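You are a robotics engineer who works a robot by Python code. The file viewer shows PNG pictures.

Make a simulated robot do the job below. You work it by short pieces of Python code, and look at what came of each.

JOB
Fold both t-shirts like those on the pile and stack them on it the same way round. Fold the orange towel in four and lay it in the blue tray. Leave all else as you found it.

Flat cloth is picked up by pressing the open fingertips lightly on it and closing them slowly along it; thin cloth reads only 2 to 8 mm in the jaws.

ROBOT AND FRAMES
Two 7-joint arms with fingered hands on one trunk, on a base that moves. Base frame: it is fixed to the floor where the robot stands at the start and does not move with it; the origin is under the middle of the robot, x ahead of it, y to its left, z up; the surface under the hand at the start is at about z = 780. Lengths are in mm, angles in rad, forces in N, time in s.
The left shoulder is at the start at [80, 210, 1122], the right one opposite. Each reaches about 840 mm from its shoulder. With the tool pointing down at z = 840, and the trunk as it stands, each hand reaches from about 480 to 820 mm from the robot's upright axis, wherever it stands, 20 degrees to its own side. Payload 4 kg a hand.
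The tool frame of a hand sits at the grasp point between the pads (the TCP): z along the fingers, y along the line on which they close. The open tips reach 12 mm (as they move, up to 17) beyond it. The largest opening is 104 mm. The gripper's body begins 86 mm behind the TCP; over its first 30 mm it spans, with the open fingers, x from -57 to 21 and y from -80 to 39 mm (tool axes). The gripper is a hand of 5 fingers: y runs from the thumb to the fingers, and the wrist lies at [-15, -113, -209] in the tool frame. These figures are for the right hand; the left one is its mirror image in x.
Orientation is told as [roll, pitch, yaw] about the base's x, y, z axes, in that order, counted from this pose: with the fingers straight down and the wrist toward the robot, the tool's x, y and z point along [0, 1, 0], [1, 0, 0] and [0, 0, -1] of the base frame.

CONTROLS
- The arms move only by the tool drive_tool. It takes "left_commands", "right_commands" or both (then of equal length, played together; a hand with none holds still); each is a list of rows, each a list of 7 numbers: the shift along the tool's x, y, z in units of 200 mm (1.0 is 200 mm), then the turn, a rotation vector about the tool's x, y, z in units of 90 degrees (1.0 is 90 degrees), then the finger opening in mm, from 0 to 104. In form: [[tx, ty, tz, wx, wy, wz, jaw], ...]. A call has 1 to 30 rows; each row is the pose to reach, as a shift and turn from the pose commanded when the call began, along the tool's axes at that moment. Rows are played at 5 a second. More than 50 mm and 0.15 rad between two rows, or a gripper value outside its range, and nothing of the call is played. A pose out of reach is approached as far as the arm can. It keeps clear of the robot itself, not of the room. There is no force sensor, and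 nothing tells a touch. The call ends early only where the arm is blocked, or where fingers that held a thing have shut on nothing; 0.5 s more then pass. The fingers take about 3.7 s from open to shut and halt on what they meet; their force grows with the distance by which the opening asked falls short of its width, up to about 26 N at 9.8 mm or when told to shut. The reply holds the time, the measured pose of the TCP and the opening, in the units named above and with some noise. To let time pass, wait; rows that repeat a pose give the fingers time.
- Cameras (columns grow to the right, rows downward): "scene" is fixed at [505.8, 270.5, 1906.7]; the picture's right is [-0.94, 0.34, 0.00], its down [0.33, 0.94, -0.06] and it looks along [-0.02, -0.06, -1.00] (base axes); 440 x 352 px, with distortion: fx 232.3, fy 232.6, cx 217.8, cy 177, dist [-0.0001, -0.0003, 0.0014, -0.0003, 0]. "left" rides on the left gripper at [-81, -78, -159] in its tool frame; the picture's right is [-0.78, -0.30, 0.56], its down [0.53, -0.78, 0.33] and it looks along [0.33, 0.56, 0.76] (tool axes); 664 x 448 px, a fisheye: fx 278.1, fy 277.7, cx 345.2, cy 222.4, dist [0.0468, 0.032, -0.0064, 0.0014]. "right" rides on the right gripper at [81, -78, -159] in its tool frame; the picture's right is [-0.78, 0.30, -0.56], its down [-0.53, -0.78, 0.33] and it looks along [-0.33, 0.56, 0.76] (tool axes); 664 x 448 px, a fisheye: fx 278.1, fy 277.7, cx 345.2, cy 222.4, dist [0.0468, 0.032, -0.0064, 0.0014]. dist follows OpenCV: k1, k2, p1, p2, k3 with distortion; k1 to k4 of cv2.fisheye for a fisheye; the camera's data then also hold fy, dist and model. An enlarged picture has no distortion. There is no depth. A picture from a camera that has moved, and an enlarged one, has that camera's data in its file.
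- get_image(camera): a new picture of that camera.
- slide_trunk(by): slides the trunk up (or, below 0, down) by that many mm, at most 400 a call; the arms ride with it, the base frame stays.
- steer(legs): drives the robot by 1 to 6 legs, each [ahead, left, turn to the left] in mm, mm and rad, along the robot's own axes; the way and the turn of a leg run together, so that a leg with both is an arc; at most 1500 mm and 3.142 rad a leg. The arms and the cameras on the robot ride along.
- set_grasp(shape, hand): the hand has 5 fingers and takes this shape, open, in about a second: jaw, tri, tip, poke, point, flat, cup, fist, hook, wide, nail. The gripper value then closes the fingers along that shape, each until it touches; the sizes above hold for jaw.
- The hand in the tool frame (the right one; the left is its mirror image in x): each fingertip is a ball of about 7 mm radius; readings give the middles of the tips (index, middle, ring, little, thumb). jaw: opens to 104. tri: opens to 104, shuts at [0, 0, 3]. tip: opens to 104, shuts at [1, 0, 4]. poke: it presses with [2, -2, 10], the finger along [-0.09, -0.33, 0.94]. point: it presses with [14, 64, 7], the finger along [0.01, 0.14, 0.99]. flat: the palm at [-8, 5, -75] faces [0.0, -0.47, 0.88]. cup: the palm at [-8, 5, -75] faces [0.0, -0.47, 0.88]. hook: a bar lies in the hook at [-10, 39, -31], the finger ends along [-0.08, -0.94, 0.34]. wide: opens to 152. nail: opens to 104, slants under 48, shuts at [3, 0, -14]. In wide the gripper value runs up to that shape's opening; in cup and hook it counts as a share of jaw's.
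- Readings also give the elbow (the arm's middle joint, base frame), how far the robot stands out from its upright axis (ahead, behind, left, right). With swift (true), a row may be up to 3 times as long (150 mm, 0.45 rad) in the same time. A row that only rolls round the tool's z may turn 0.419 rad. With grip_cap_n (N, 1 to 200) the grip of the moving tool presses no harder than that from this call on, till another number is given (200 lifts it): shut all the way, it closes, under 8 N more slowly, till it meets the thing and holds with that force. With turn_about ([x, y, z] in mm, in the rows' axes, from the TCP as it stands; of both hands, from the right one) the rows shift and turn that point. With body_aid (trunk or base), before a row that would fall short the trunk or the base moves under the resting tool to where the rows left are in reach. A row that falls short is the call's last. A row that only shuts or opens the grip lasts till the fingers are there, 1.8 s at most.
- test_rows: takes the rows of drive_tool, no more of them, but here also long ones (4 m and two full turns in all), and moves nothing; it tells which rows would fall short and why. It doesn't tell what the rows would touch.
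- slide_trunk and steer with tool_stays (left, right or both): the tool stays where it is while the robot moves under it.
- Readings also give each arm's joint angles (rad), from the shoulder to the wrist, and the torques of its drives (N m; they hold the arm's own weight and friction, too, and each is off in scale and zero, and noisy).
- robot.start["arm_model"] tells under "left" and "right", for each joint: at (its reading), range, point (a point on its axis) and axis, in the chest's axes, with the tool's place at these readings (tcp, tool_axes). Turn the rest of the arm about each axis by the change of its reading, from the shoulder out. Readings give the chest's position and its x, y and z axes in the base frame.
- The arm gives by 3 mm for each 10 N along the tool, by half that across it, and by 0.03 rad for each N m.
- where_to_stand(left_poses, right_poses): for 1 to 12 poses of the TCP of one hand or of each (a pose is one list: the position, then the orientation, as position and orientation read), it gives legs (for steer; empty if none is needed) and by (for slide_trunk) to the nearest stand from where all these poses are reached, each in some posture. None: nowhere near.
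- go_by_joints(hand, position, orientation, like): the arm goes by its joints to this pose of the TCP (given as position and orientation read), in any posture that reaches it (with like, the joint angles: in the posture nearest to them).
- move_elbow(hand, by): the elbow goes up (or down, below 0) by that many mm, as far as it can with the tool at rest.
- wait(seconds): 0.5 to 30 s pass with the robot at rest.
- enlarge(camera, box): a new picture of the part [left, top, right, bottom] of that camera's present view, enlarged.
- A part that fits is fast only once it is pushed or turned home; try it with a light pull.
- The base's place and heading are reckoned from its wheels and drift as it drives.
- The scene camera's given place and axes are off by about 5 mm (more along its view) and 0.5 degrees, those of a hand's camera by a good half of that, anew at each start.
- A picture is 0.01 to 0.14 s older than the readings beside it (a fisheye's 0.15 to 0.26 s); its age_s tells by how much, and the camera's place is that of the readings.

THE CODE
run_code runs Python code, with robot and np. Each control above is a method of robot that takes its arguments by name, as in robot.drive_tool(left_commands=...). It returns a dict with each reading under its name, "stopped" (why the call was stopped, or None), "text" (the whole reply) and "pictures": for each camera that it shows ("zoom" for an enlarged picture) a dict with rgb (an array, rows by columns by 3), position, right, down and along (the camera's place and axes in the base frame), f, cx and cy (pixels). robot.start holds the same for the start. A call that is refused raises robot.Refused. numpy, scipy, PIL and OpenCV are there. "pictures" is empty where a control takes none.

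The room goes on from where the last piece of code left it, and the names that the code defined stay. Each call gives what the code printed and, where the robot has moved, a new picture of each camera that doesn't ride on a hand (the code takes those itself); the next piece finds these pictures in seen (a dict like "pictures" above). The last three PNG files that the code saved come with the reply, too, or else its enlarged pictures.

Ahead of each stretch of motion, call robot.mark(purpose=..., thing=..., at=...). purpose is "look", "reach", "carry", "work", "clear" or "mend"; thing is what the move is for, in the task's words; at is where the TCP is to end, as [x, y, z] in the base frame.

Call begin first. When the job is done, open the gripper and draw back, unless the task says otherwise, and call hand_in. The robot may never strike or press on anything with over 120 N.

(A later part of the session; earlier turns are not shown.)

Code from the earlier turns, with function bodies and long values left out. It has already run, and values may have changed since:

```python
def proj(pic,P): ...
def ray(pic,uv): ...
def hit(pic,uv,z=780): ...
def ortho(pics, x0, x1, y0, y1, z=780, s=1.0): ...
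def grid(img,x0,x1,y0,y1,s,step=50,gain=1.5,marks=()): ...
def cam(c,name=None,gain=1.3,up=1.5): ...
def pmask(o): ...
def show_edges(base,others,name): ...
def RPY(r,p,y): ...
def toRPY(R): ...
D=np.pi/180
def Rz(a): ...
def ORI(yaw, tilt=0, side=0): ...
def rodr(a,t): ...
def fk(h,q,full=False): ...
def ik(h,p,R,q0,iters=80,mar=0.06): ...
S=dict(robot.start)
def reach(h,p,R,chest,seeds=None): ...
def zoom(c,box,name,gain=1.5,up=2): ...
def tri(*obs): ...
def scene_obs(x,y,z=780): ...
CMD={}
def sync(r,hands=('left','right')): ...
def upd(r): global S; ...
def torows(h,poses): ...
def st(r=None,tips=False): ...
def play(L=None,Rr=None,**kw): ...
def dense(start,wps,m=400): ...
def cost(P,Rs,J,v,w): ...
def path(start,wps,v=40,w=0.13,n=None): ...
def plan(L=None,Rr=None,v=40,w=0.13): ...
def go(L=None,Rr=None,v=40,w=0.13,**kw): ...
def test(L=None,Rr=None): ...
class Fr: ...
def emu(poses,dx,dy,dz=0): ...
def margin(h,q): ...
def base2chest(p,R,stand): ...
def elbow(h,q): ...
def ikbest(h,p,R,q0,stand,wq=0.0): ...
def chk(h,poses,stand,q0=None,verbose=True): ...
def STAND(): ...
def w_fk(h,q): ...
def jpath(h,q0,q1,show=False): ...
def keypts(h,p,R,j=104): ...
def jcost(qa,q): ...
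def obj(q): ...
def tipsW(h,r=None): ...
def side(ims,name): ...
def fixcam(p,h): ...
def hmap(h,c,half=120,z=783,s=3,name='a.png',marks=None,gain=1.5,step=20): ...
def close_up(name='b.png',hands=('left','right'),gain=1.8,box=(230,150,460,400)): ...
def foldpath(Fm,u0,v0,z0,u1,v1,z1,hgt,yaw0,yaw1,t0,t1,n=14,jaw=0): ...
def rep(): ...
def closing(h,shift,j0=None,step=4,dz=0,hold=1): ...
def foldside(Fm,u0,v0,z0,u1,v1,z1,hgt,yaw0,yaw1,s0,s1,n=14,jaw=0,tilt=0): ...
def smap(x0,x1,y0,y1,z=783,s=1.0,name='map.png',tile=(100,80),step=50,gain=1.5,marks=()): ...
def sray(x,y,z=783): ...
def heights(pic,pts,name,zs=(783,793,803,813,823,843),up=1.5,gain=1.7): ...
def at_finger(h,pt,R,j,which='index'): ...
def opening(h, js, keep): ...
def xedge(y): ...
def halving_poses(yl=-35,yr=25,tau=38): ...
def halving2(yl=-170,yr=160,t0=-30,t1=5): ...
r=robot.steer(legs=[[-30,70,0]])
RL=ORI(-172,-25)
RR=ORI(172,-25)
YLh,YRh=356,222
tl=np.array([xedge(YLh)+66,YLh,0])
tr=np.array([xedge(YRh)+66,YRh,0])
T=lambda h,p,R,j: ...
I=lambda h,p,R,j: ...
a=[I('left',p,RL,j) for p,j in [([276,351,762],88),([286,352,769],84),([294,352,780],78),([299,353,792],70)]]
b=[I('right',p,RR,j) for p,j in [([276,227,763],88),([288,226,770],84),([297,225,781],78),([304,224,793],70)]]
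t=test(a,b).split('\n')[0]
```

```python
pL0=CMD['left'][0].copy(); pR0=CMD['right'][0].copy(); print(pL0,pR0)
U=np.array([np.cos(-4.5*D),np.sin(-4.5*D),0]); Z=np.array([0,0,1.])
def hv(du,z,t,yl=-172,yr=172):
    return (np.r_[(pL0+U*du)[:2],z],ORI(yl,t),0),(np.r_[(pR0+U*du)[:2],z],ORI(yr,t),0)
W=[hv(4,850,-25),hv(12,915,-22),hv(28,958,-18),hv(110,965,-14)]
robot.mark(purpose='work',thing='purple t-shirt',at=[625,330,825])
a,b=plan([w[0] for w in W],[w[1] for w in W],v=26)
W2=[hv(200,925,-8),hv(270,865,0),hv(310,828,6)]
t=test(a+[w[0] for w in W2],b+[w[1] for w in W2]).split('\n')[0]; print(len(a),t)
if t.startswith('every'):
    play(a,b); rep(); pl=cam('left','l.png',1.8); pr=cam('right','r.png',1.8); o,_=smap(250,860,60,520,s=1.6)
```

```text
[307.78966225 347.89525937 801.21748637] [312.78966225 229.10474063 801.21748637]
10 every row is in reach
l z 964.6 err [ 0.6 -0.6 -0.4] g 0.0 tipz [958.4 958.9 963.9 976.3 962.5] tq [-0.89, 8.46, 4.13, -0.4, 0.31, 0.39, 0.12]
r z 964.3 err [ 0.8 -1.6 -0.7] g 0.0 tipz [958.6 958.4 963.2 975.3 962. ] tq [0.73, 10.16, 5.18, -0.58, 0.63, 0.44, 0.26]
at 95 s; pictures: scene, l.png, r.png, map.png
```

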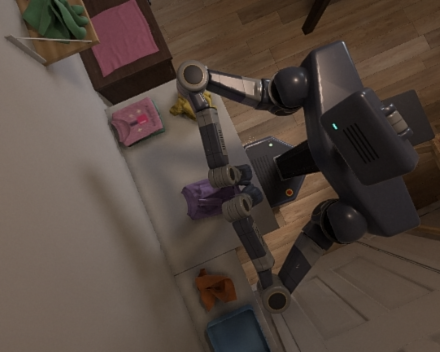

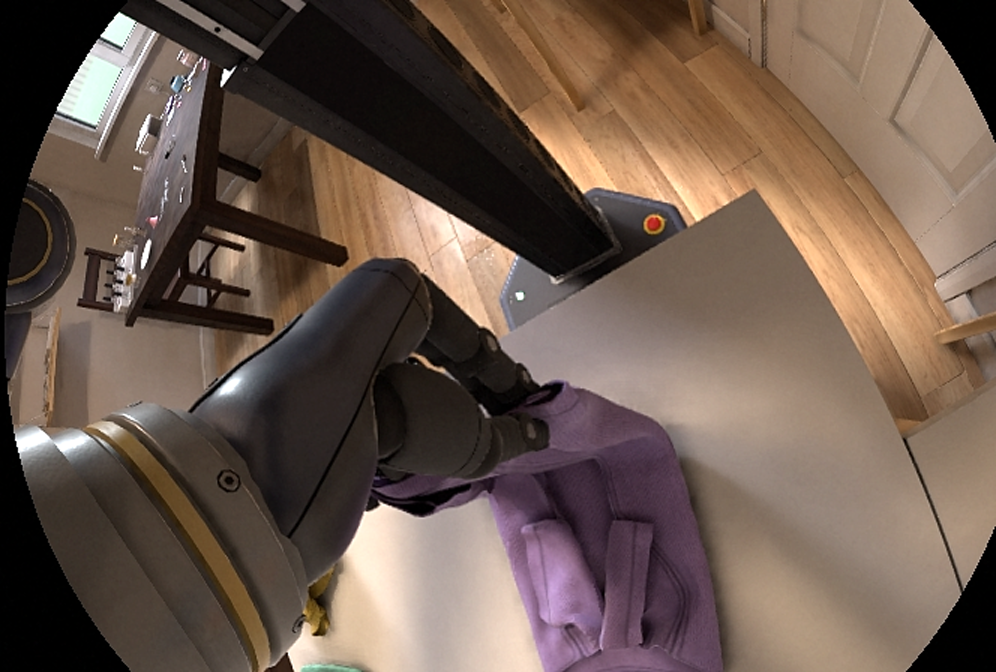

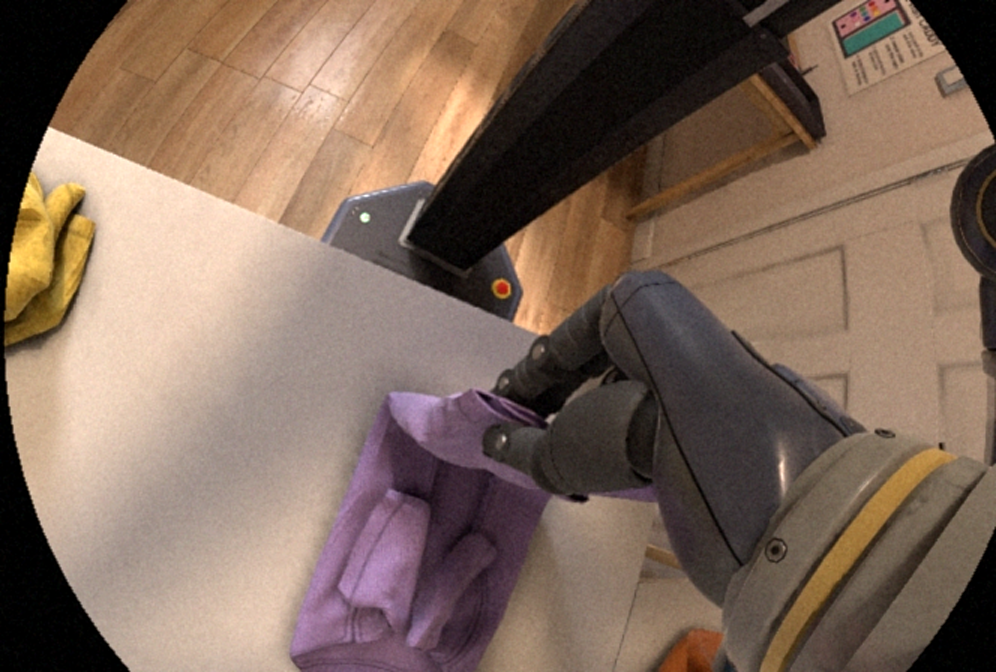

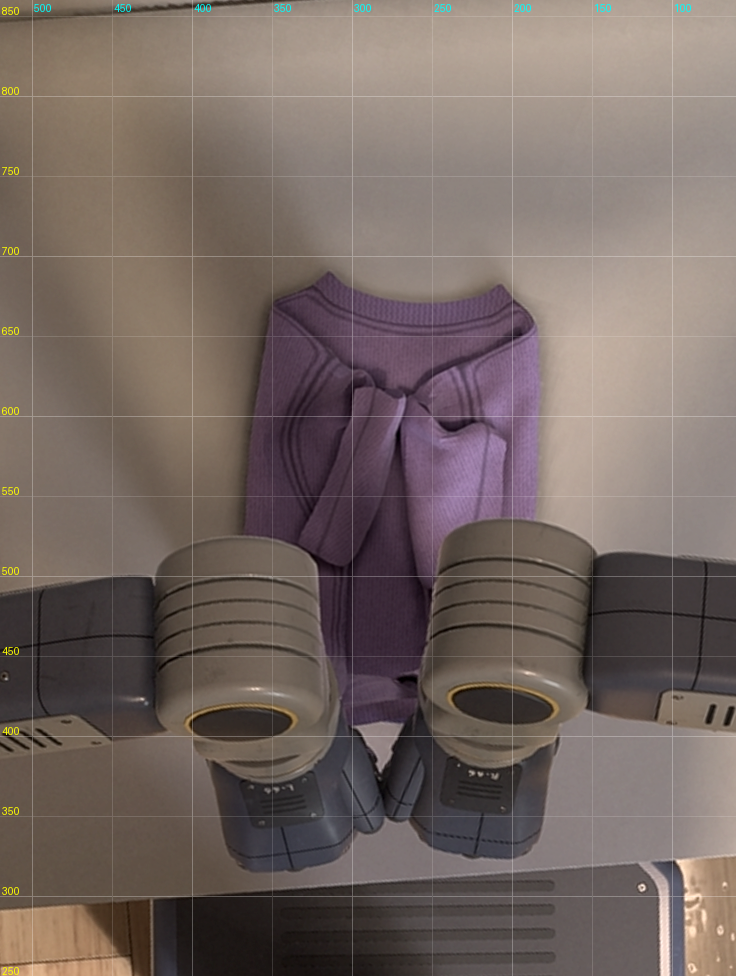

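```python
def hv2(x,z,t,yl=-172,yr=172):
    f=(x-420)/(646-420)
    return (np.array([x+3*f,339.3-12*f,z]),ORI(yl,t),0),(np.array([x+2.5-7*f,220.5-13*f,z]),ORI(yr,t),0)
for tend in (12,6,0,-6):
    W2=[hv2(490,945,-12),hv2(565,900,-7+tend*0.3),hv2(622,850,-3+tend*0.7),hv2(646,818,tend)]
    a,b=plan([w[0] for w in W2],[w[1] for w in W2],v=22)
    t=test(a,b).split('\n')[0]; print(tend,len(a),t[:200])
    if t.startswith('every'): break
if t.startswith('every'):
    play(a,b); rep(); st(); pl=cam('left','l.png',1.8); pr=cam('right','r.png',1.8); o,_=smap(250,860,60,520,s=1.6)
```

```text
12 13 left hand would fall short: row 12, 13 (row 12: joint 6 at its end (1 is at the shoulder); short by 14.0 mm and 0.035 rad; no clear posture reaches the last pose from here; it does with the base 100.0
6 13 left hand would fall short: row 13 (row 13: joint 4, 6 at its end (1 is at the shoulder); short by 17.0 mm and 0.035 rad; no clear posture reaches the last pose from here; it does with the base 100.0 
0 13 every row is in reach
l z 818.4 err [0.6 0.3 0.4] g 0.0 tipz [813.2 813.6 817.5 830.8 813.5] tq [-0.35, 15.52, 0.8, -0.48, 0.13, -0.68, 0.01]
r z 818.1 err [-0.3  0.2  0.1] g 0.0 tipz [813.4 813.2 817.1 829.7 813.5] tq [1.72, 17.33, 1.87, -0.06, 0.23, -0.57, 0.2]
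left [649.6 327.6 818.4] rpy [   0.    -0.2 -172.2] grip 0.0 err [0.6 0.3 0.4] q [-0.17  1.34 -1.56  0.15  1.81 -1.92 -2.66] elb [ 490.  440. 1097.]
right [641.2 207.7 818.1] rpy [1.00e-01 0.00e+00 1.72e+02] grip 0.0 err [-0.3  0.2  0.1] q [-0.14  1.36 -1.77  0.26  2.04 -1.87 -2.58] elb [ 494.   72. 1108.]
t 99.4 base [119.5, 258.8, 0.004] chest [123.9, 259.3, 1166.1] stopped None
at 100 s; pictures: scene, l.png, r.png, map.png
```

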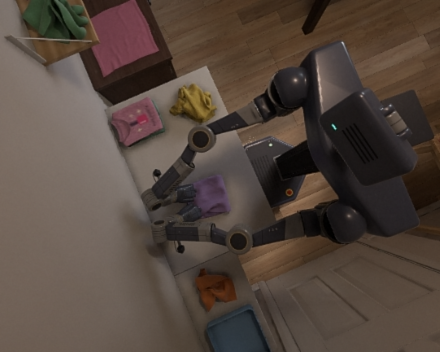

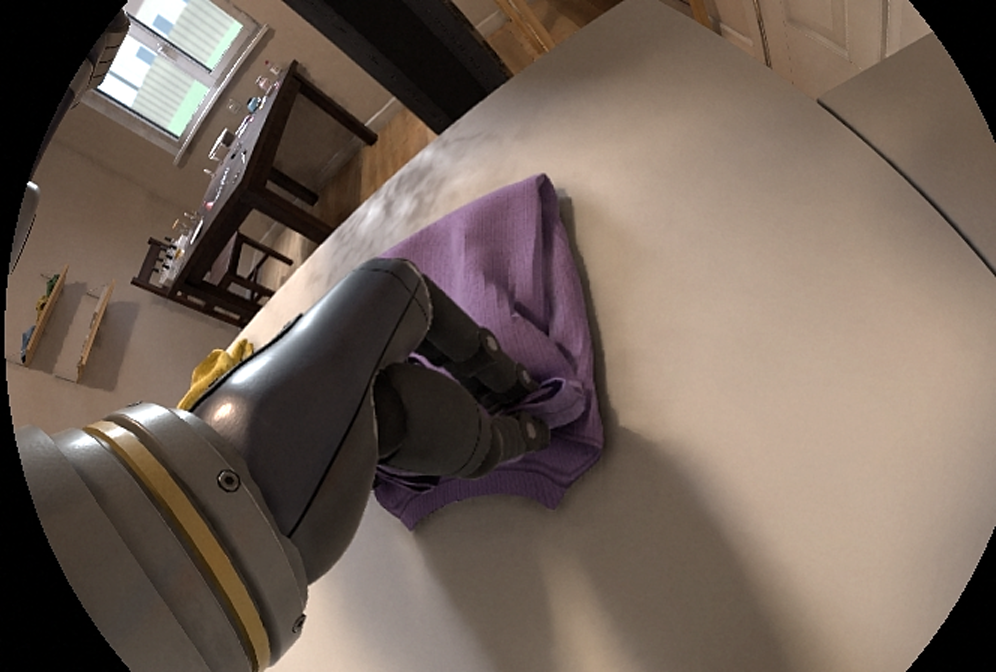

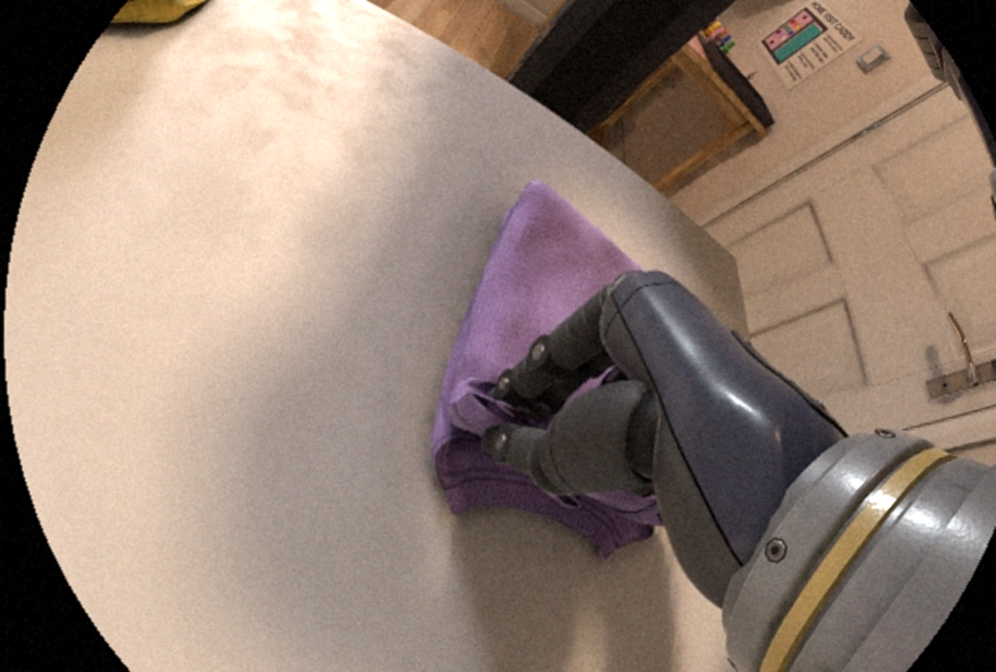

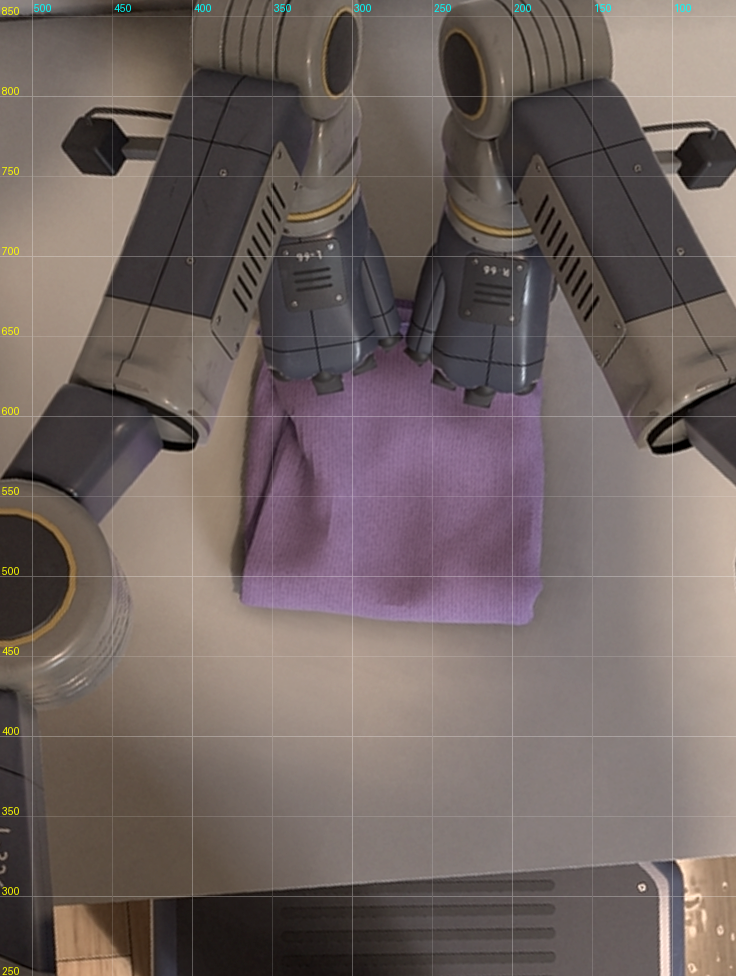

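```python
robot.mark(purpose='clear',thing='purple t-shirt',at=[560,380,900])
fl=tipsW('left')[0]; fr=tipsW('right')[0]
seq=[(0,0,-3,10),(2,-1,-6,18),(8,-2,-9,26),(16,-2,-12,28),(23,-1,-15,28),(25,14,-17,30),(15,45,-20,34)]
a=[I('left',fl+[dx,0,dz],ORI(-172,t),j) for dx,dz,t,j in seq]; b=[I('right',fr+[dx,0,dz],ORI(172,t),j) for dx,dz,t,j in seq]
a+=path(a[-1],[(np.array([600,420,900.]),ORI(-125,-15),50)]); b+=path(b[-1],[(np.array([540,215,905.]),ORI(172,-20),50),(np.array([440,265,870.]),ORI(176,-20),60)])
t=test(a,b).split('\n')[0]; print(len(a),len(b),t)
if t.startswith('every'):
    play(a,b); st(); pl=cam('left','l.png',1.8); pr=cam('right','r.png',1.8); o,_=smap(250,860,60,520,s=1.6)
```

```text
14 14 every row is in reach
left [600.  421.2 900.2] rpy [ 1.000e-01  1.480e+01 -1.251e+02] grip 48.9 err [0.  1.2 0.2] q [ 0.65  1.44 -1.54  1.35  1.82 -1.54 -1.5 ] elb [ 423.  666. 1130.]
right [440.4 264.6 870.2] rpy [-1.000e-01  2.000e+01  1.759e+02] grip 58.5 err [ 0.4 -0.4  0.2] q [ 0.14  1.65 -1.87  1.72  1.91 -1.26 -1.59] elb [ 494.  -10. 1197.]
t 103.6 base [119.5, 258.8, 0.004] chest [123.1, 259.7, 1168.5] stopped None
at 104 s; pictures: scene, l.png, r.png, map.png
```

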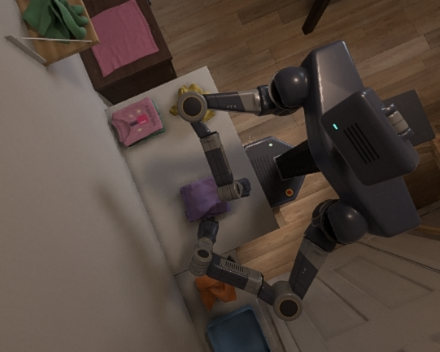

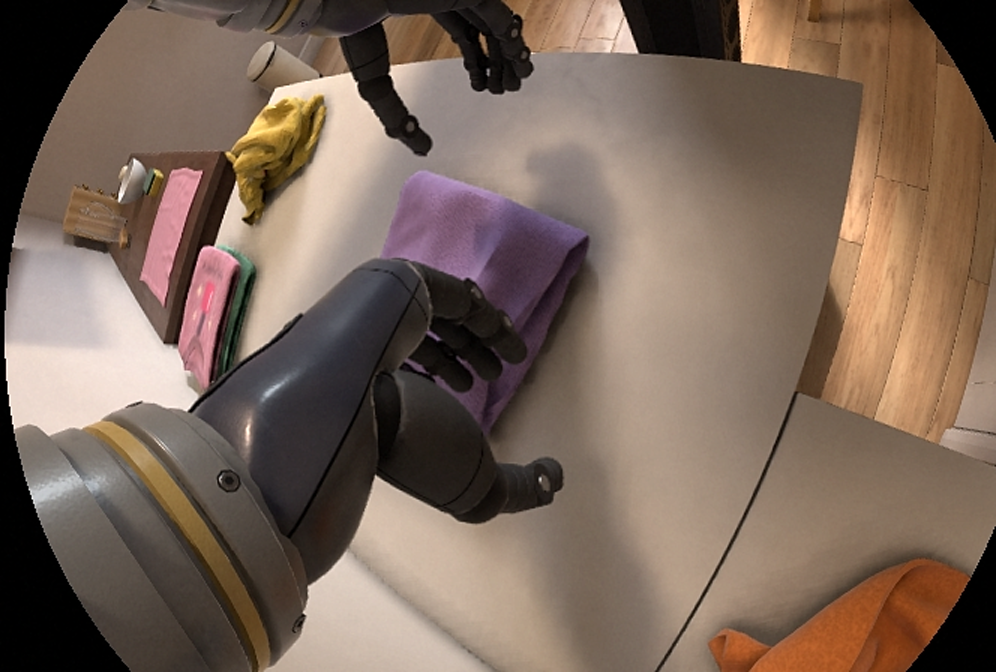

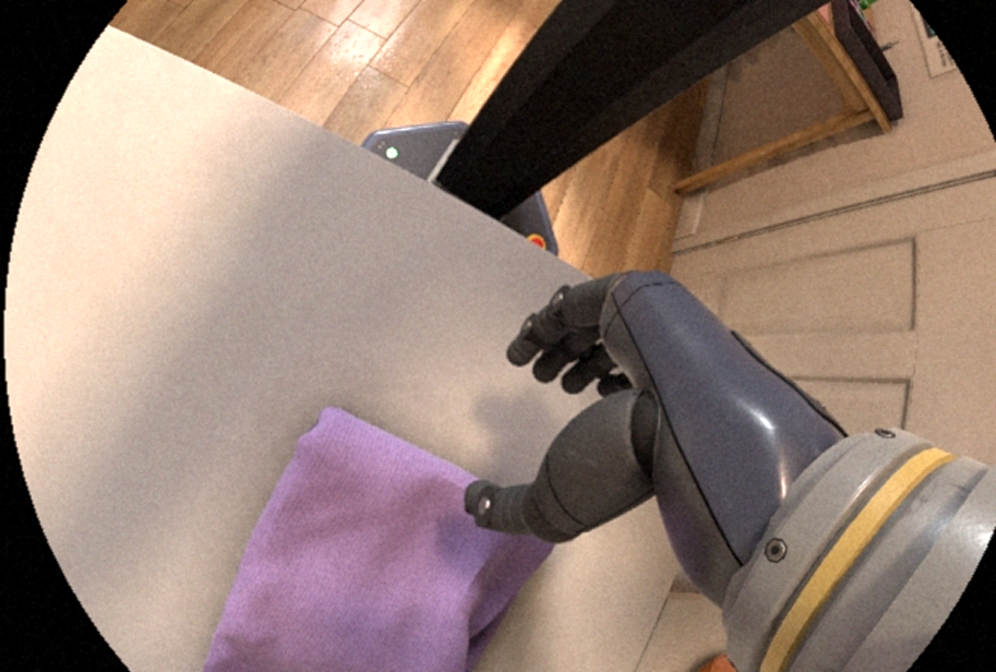

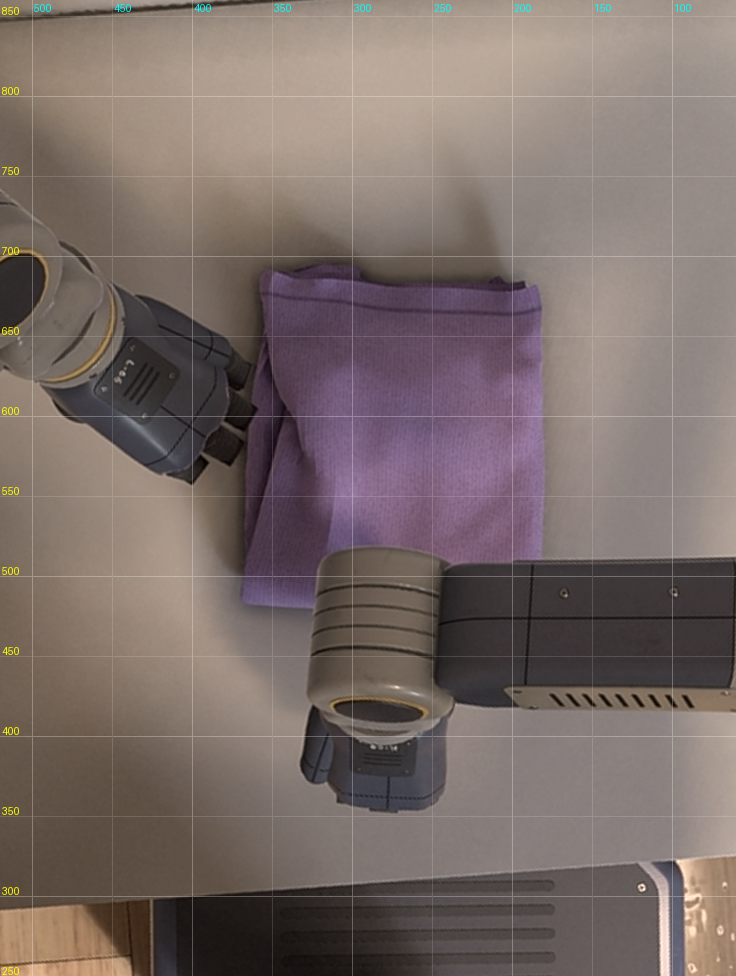

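```python
robot.mark(purpose='work',thing='purple t-shirt',at=[350,277,797])
Rd=ORI(177,1)
b=path(CMD['right'],[I('right',[510,270,850],Rd,44),I('right',[519,269,806],Rd,44)],v=30)
b+=[I('right',[519,269,799],Rd,44),I('right',[519,269,793.5],Rd,44)]
b+=path(b[-1],[I('right',[319,266,793.5],Rd,44)],v=25)
RS=ORI(178,-25)
b+=path(b[-1],[I('right',[317,266,815],ORI(177,-2),48),I('right',[270,266,812],ORI(177,-12),70),I('right',[250,266,785],RS,90),I('right',[250,266,772],RS,90)],v=25)
print(tipsW('right').round()[4], keypts('right',*b[-1])[:5].round())
t=test(None,b).split('\n')[0]; print(len(b),t)
if t.startswith('every'):
    play(None,b); rep(); st(); pl=cam('left','l.png',1.8); close_up('a.png',hands=('right',)); o,_=smap(250,860,60,520,s=1.6)
```

```text
[477. 262. 880.] [[250. 266. 772.]
 [251. 283. 772.]
 [250. 300. 776.]
 [242. 315. 793.]
 [344. 269. 818.]]
24 every row is in reach
l z 900.1 err [0.  1.4 0.1] g 48.9 tipz [888.2 887.5 891.5 903.3 905. ] tq [-0.25, 11.96, 4.97, 0.26, 0.48, 0.04, 0.02]
r z 798.0 err [-0.1 -0.4  0.2] g 91.0 tipz [772.8 772.1 775.7 790.7 817. ] tq [1.57, 8.88, 4.12, 2.52, 0.27, 0.29, 0.11]
left [600.  421.4 900.1] rpy [ 1.000e-01  1.480e+01 -1.251e+02] grip 48.9 err [0.  1.4 0.1] q [ 0.65  1.44 -1.54  1.35  1.83 -1.54 -1.5 ] elb [ 424.  665. 1130.]
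right [296. 270. 798.] rpy [  0.   24.9 177.9] grip 91.0 err [-0.1 -0.4  0.2] q [-0.19  1.53 -2.11  2.    1.48 -0.97 -0.93] elb [ 498.   90. 1167.]
t 109.0 base [119.5, 258.8, 0.004] chest [122.7, 259.9, 1167.7] stopped None
at 109 s; pictures: scene, l.png, a.png, map.png
```

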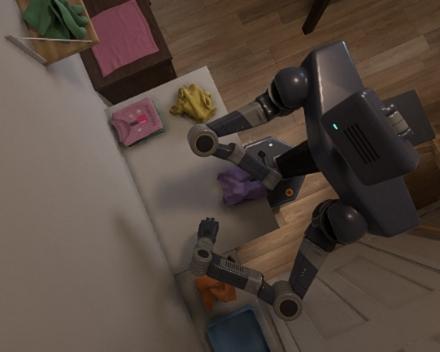

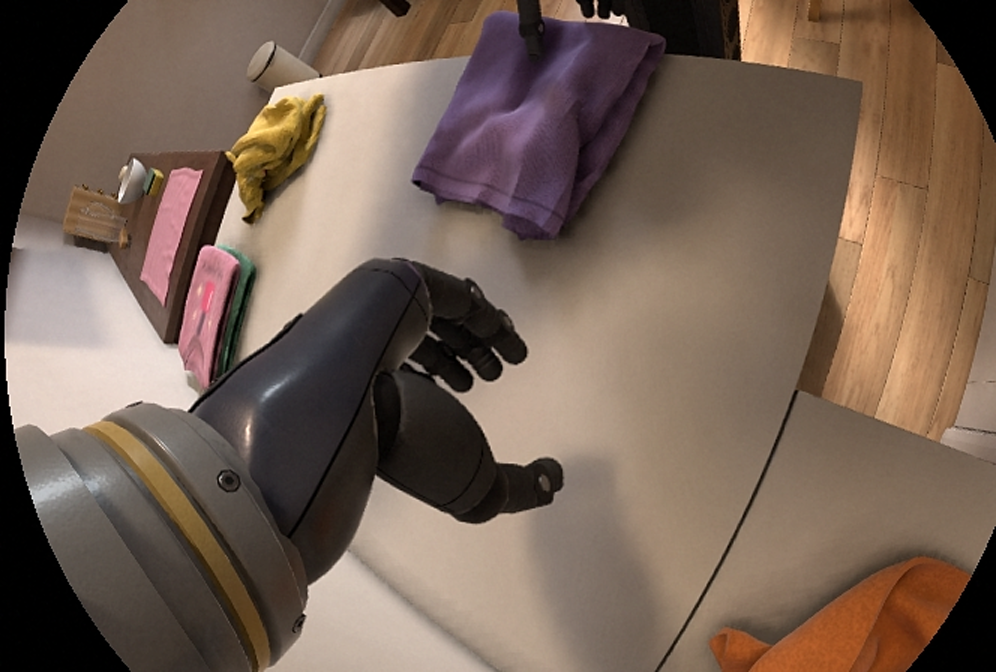

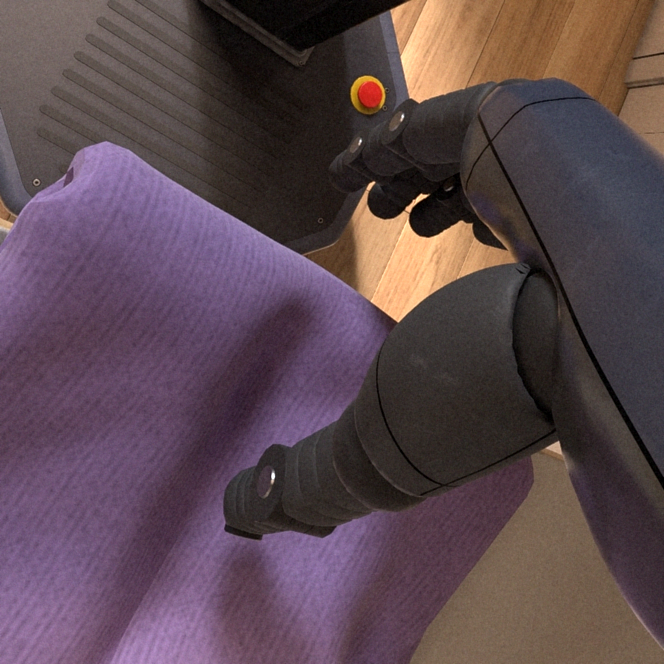

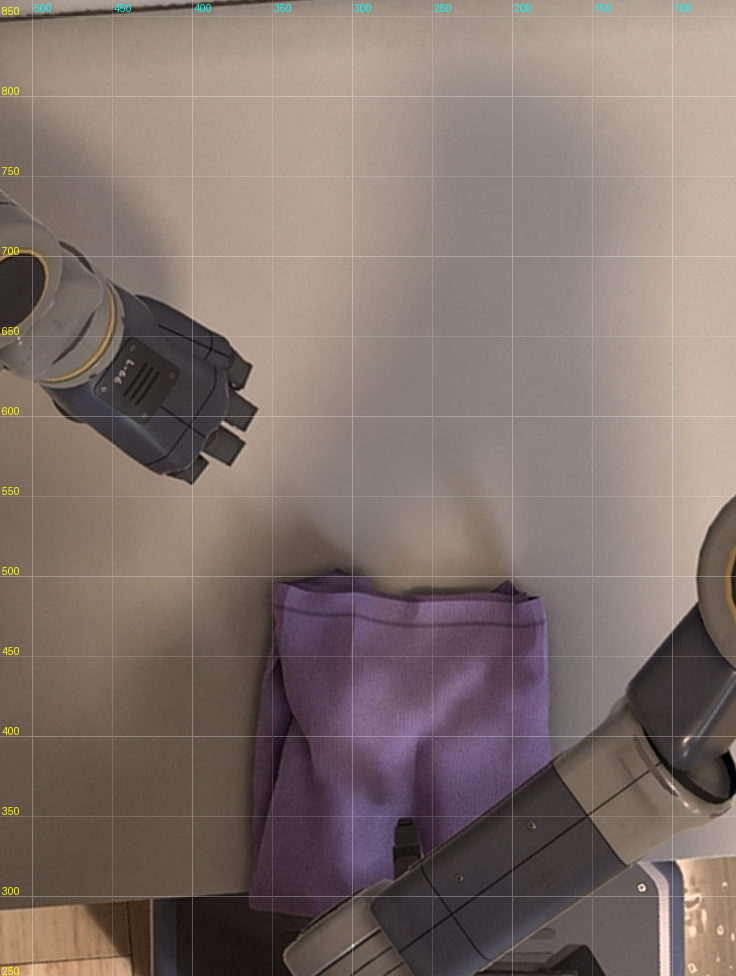

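```python
robot.mark(purpose='reach',thing='purple t-shirt',at=[312,270,802])
b=[I('right',p,RS,j) for p,j in [([268,264,769],90),([286,264,770],88),([295,264,781],82),([303,264,793],74)]]
for j in (66,58,50,42,34,26,18,10,0,0,0):
    p,R,_=I('right',[306,264,795],RS,max(j,5)); b.append((p,R,j))
play(None,b); rep(); print(S['right_fingertips']); close_up('a.png',hands=('right',)); pl=cam('left','l.png',1.8)
# plan of the carry
p0=CMD['right'][0]
Wc=[(p0+[15,0,60],ORI(178,-22),0),(p0+[70,-5,160],ORI(178,-15),0),(p0+[140,-15,250],ORI(175,-5),0),(np.array([490,190,1075]),ORI(120,5),0),(np.array([530,110,1075]),ORI(60,15),0),(np.array([570,50,1075]),ORI(6,25),0)]
_,bc=plan(None,Wc); print(len(bc),test(None,bc).split('\n')[0])
```

```text
l z 900.2 err [-0.1  1.5  0.2] g 48.9 tipz [888.3 887.6 891.6 903.4 905.1] tq [-0.4, 11.78, 4.95, 0.17, 0.49, 0.06, 0.01]
r z 803.3 err [0.2 0.4 0.4] g 0.0 tipz [797.5 796.8 803.3 812.6 803.3] tq [1.16, 9.36, 4.04, 2.07, 0.15, 0.28, 0.15]
[[6.7, 4.2, 4.5], [-11.9, 4.4, 5.1], [-28.1, 1.6, -0.7], [-43.2, 4.0, -12.1], [-0.3, -11.2, 5.2]]
31 every row is in reach
at 115 s; pictures: scene, a.png, l.png
```

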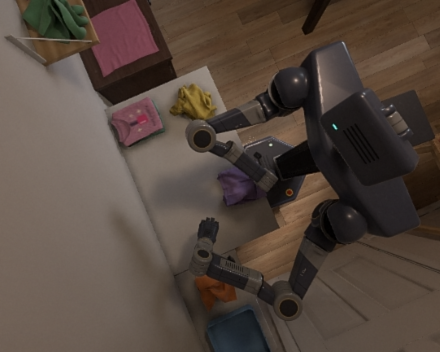

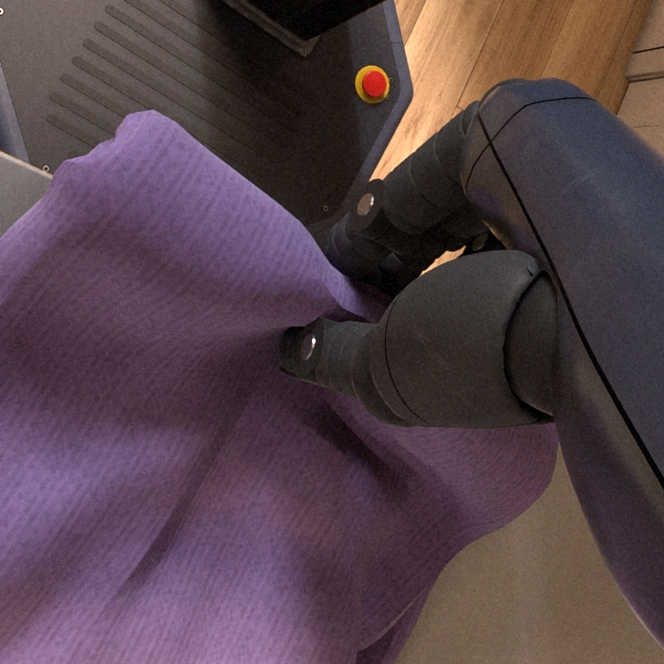

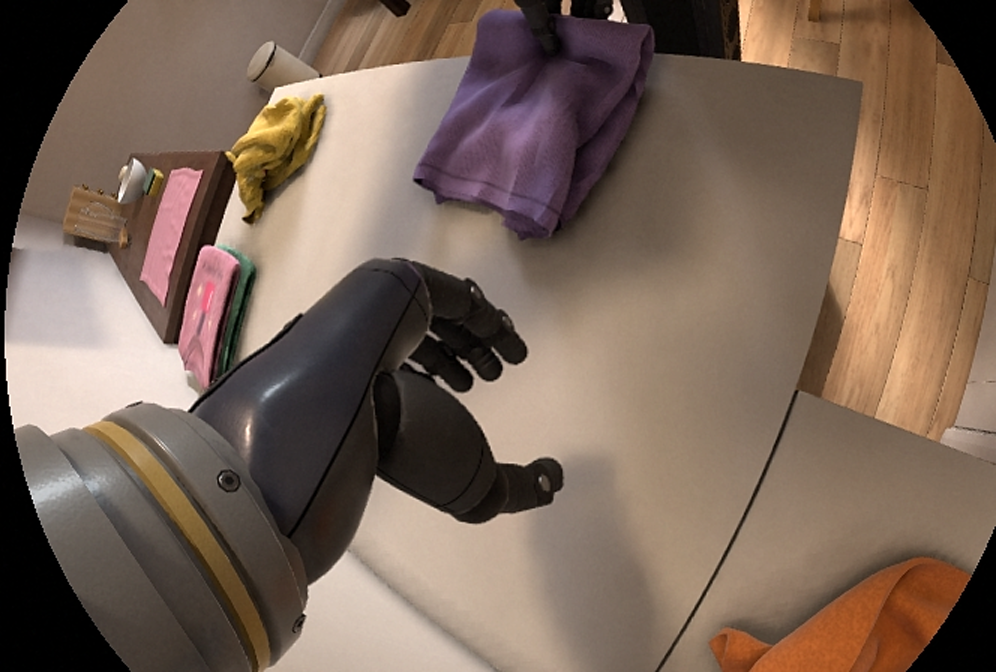

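```python
robot.mark(purpose='carry',thing='purple t-shirt',at=[670,-175,835])
_,bc=plan(None,Wc,v=30,w=0.12)
play(None,bc); rep(); st(); pl=cam('left','l.png',1.8); pr=cam('right','r.png',1.8)
```

```text
l z 900.3 err [0.1 0.5 0.3] g 48.9 tipz [888.4 887.7 891.7 903.5 905.2] tq [-0.13, 11.72, 4.89, 0.38, 0.48, 0.05, 0.04]
r z 1075.6 err [ 0.5 -0.8  0.6] g 0.0 tipz [1073.4 1074.  1075.7 1087.3 1067.9] tq [0.72, 8.48, 4.28, -0.44, -1.19, 0.68, 0.19]
left [600.1 420.5 900.3] rpy [ 1.000e-01  1.480e+01 -1.251e+02] grip 48.9 err [0.1 0.5 0.3] q [ 0.65  1.44 -1.54  1.35  1.83 -1.54 -1.5 ] elb [ 424.  665. 1130.]
right [ 570.5   49.2 1075.6] rpy [ -0.1 -25.2   5.9] grip 0.0 err [ 0.5 -0.8  0.6] q [ 1.33  1.47 -1.24  2.37  0.86 -1.21  0.98] elb [ 254. -244. 1131.]
t 123.4 base [119.5, 258.8, 0.004] chest [122.7, 258.7, 1167.5] stopped None
at 124 s; pictures: scene, l.png, r.png
```

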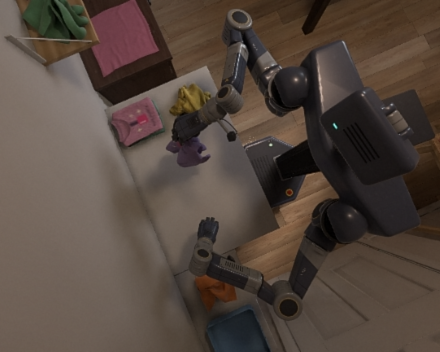

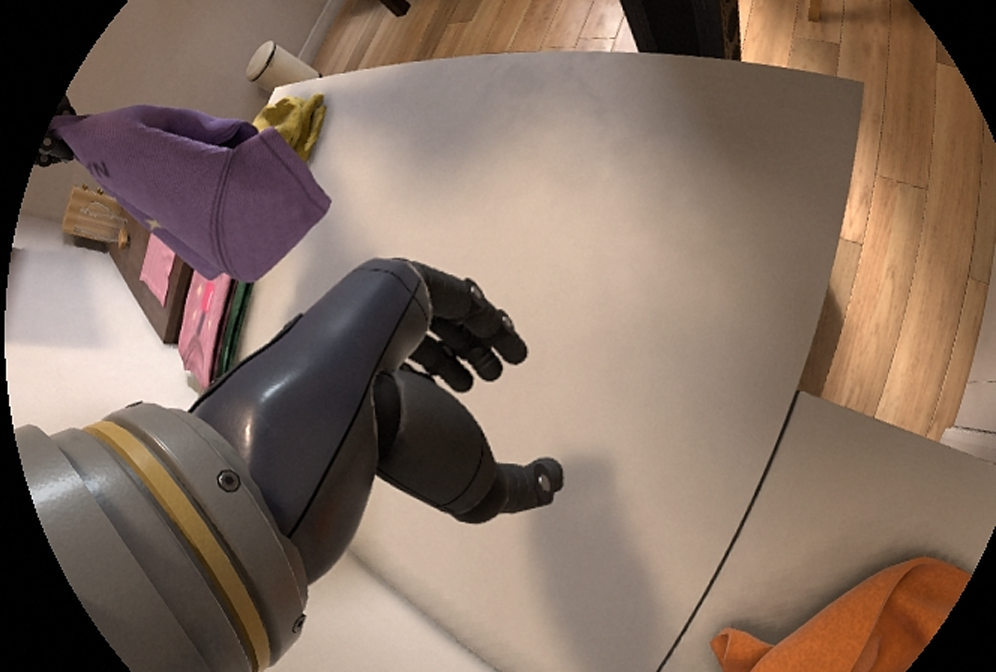

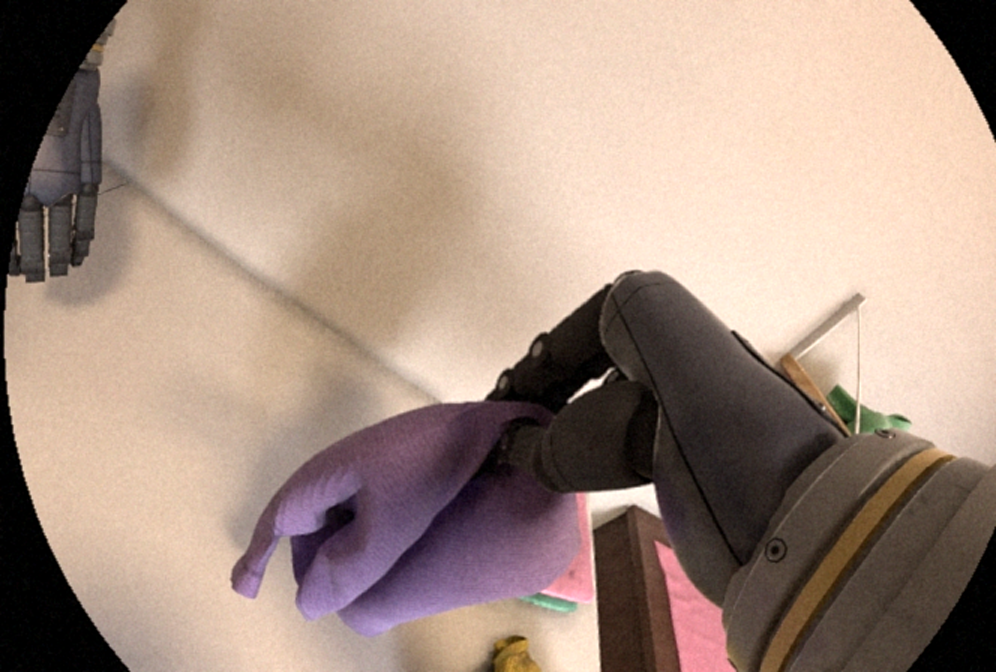

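```python
z1=zoom('left',[20,40,250,210],'a.png',gain=2.0,up=1.4)
z2=zoom('right',[130,230,420,448],'b.png',gain=1.8,up=1.4)
z3=zoom('scene',[155,110,235,174],'c.png',gain=2.0,up=2)
```

```text
at 125 s; pictures: a.png, b.png, c.png
```

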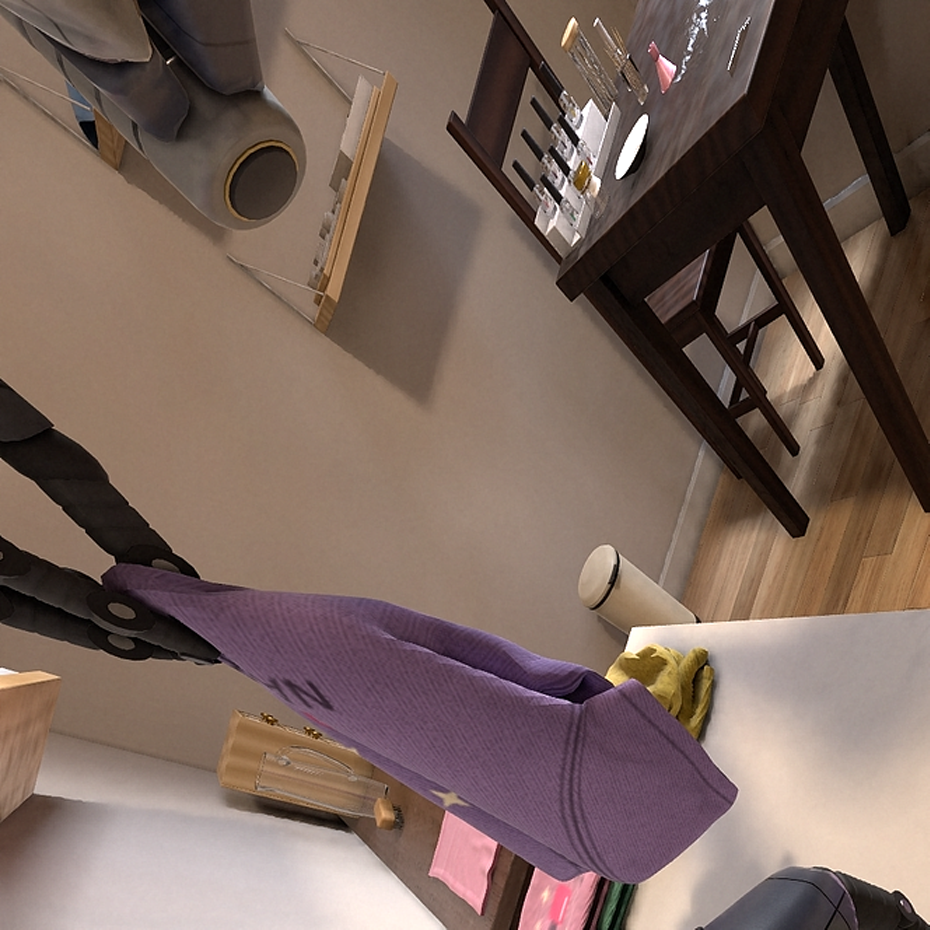

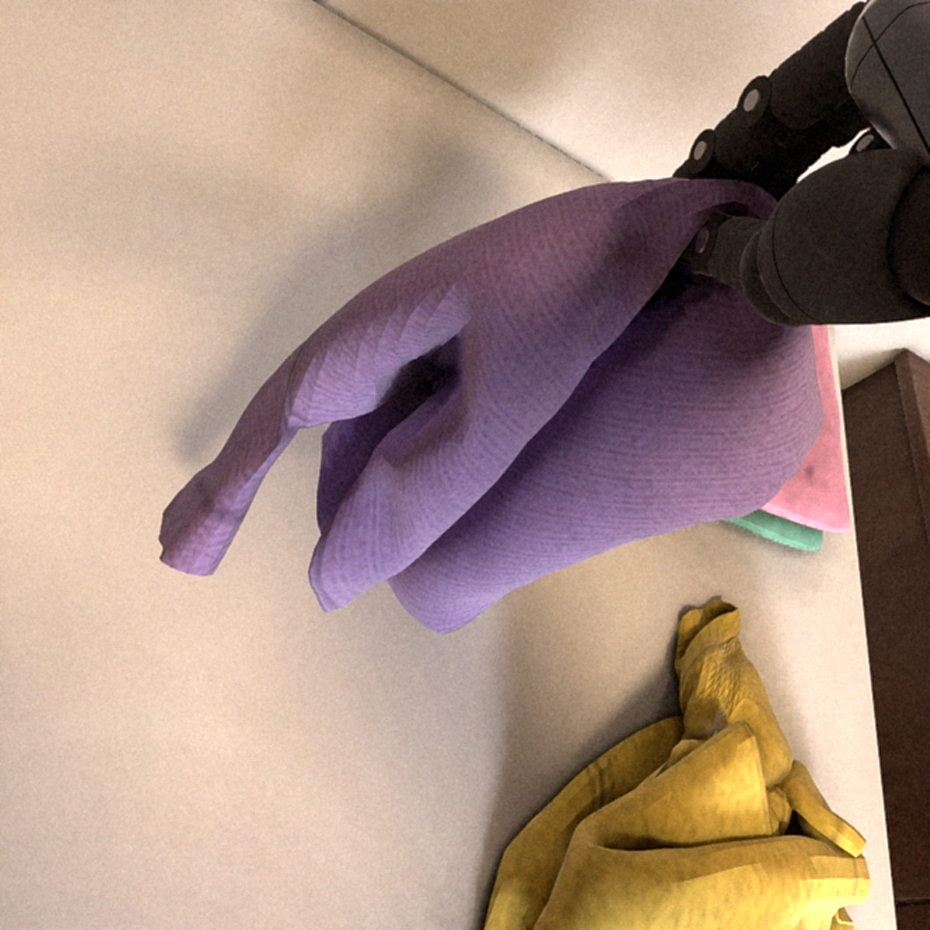

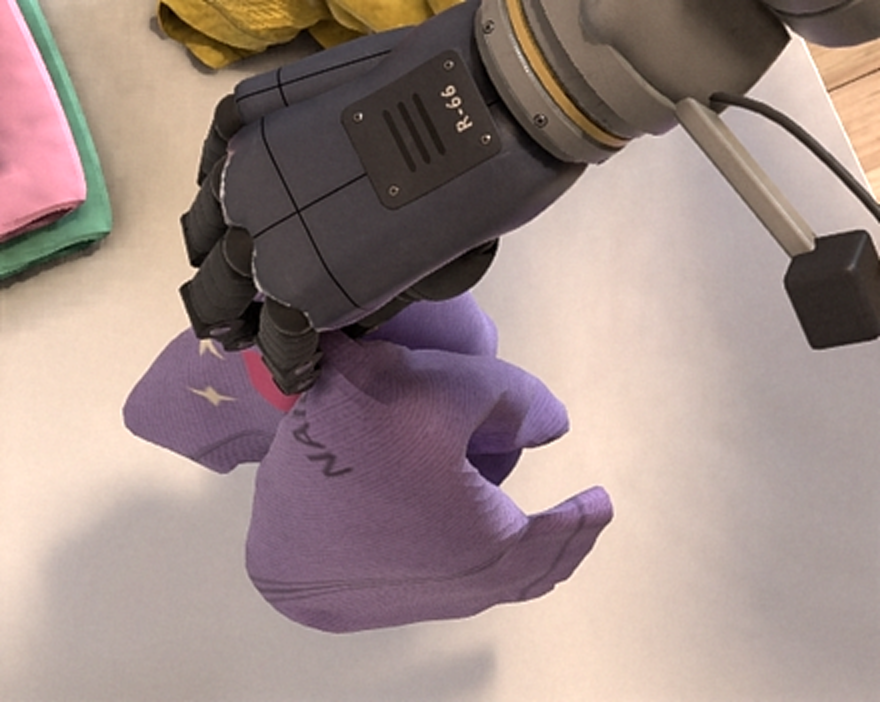

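```python
robot.mark(purpose='mend',thing='purple t-shirt',at=[600,220,812])
W=[(np.array([450,170,1050.]),ORI(4,0),0),(np.array([385,220,1010.]),ORI(2,-15),0),(np.array([420,220,955.]),ORI(2,-20),0),(np.array([500,220,875.]),ORI(2,-27),0),(np.array([600,220,816.]),ORI(2,-32),0)]
_,b=plan(None,W,v=26)
t=test(None,b).split('\n')[0]; print(len(b),t)
if t.startswith('every'):
    play(None,b); rep(); st(); pl=cam('left','l.png',1.8); pr=cam('right','r.png',1.8); o,_=smap(250,860,0,520,s=1.6)
```

```text
22 every row is in reach
l z 900.2 err [0.1 1.2 0.2] g 48.9 tipz [888.3 887.6 891.6 903.4 905.1] tq [-0.17, 12.0, 4.95, 0.45, 0.5, 0.07, 0.05]
r z 816.2 err [0.4 0.1 0.2] g 0.0 tipz [810.5 811.6 816.4 825.7 817.3] tq [1.68, 13.9, 4.96, 1.16, -0.35, 0.26, 0.18]
left [600.1 421.2 900.2] rpy [ 1.000e-01  1.480e+01 -1.251e+02] grip 48.9 err [0.1 1.2 0.2] q [ 0.65  1.45 -1.54  1.35  1.83 -1.54 -1.49] elb [ 423.  666. 1130.]
right [600.4 220.1 816.2] rpy [-0.3 32.1  2. ] grip 0.0 err [0.4 0.1 0.2] q [ 0.3   1.4  -1.75  1.29  1.37 -1.31  1.01] elb [ 478.  -56. 1117.]
t 130.0 base [119.5, 258.8, 0.004] chest [123.6, 259.8, 1166.4] stopped None
at 132 s; pictures: scene, l.png, r.png, map.png
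```

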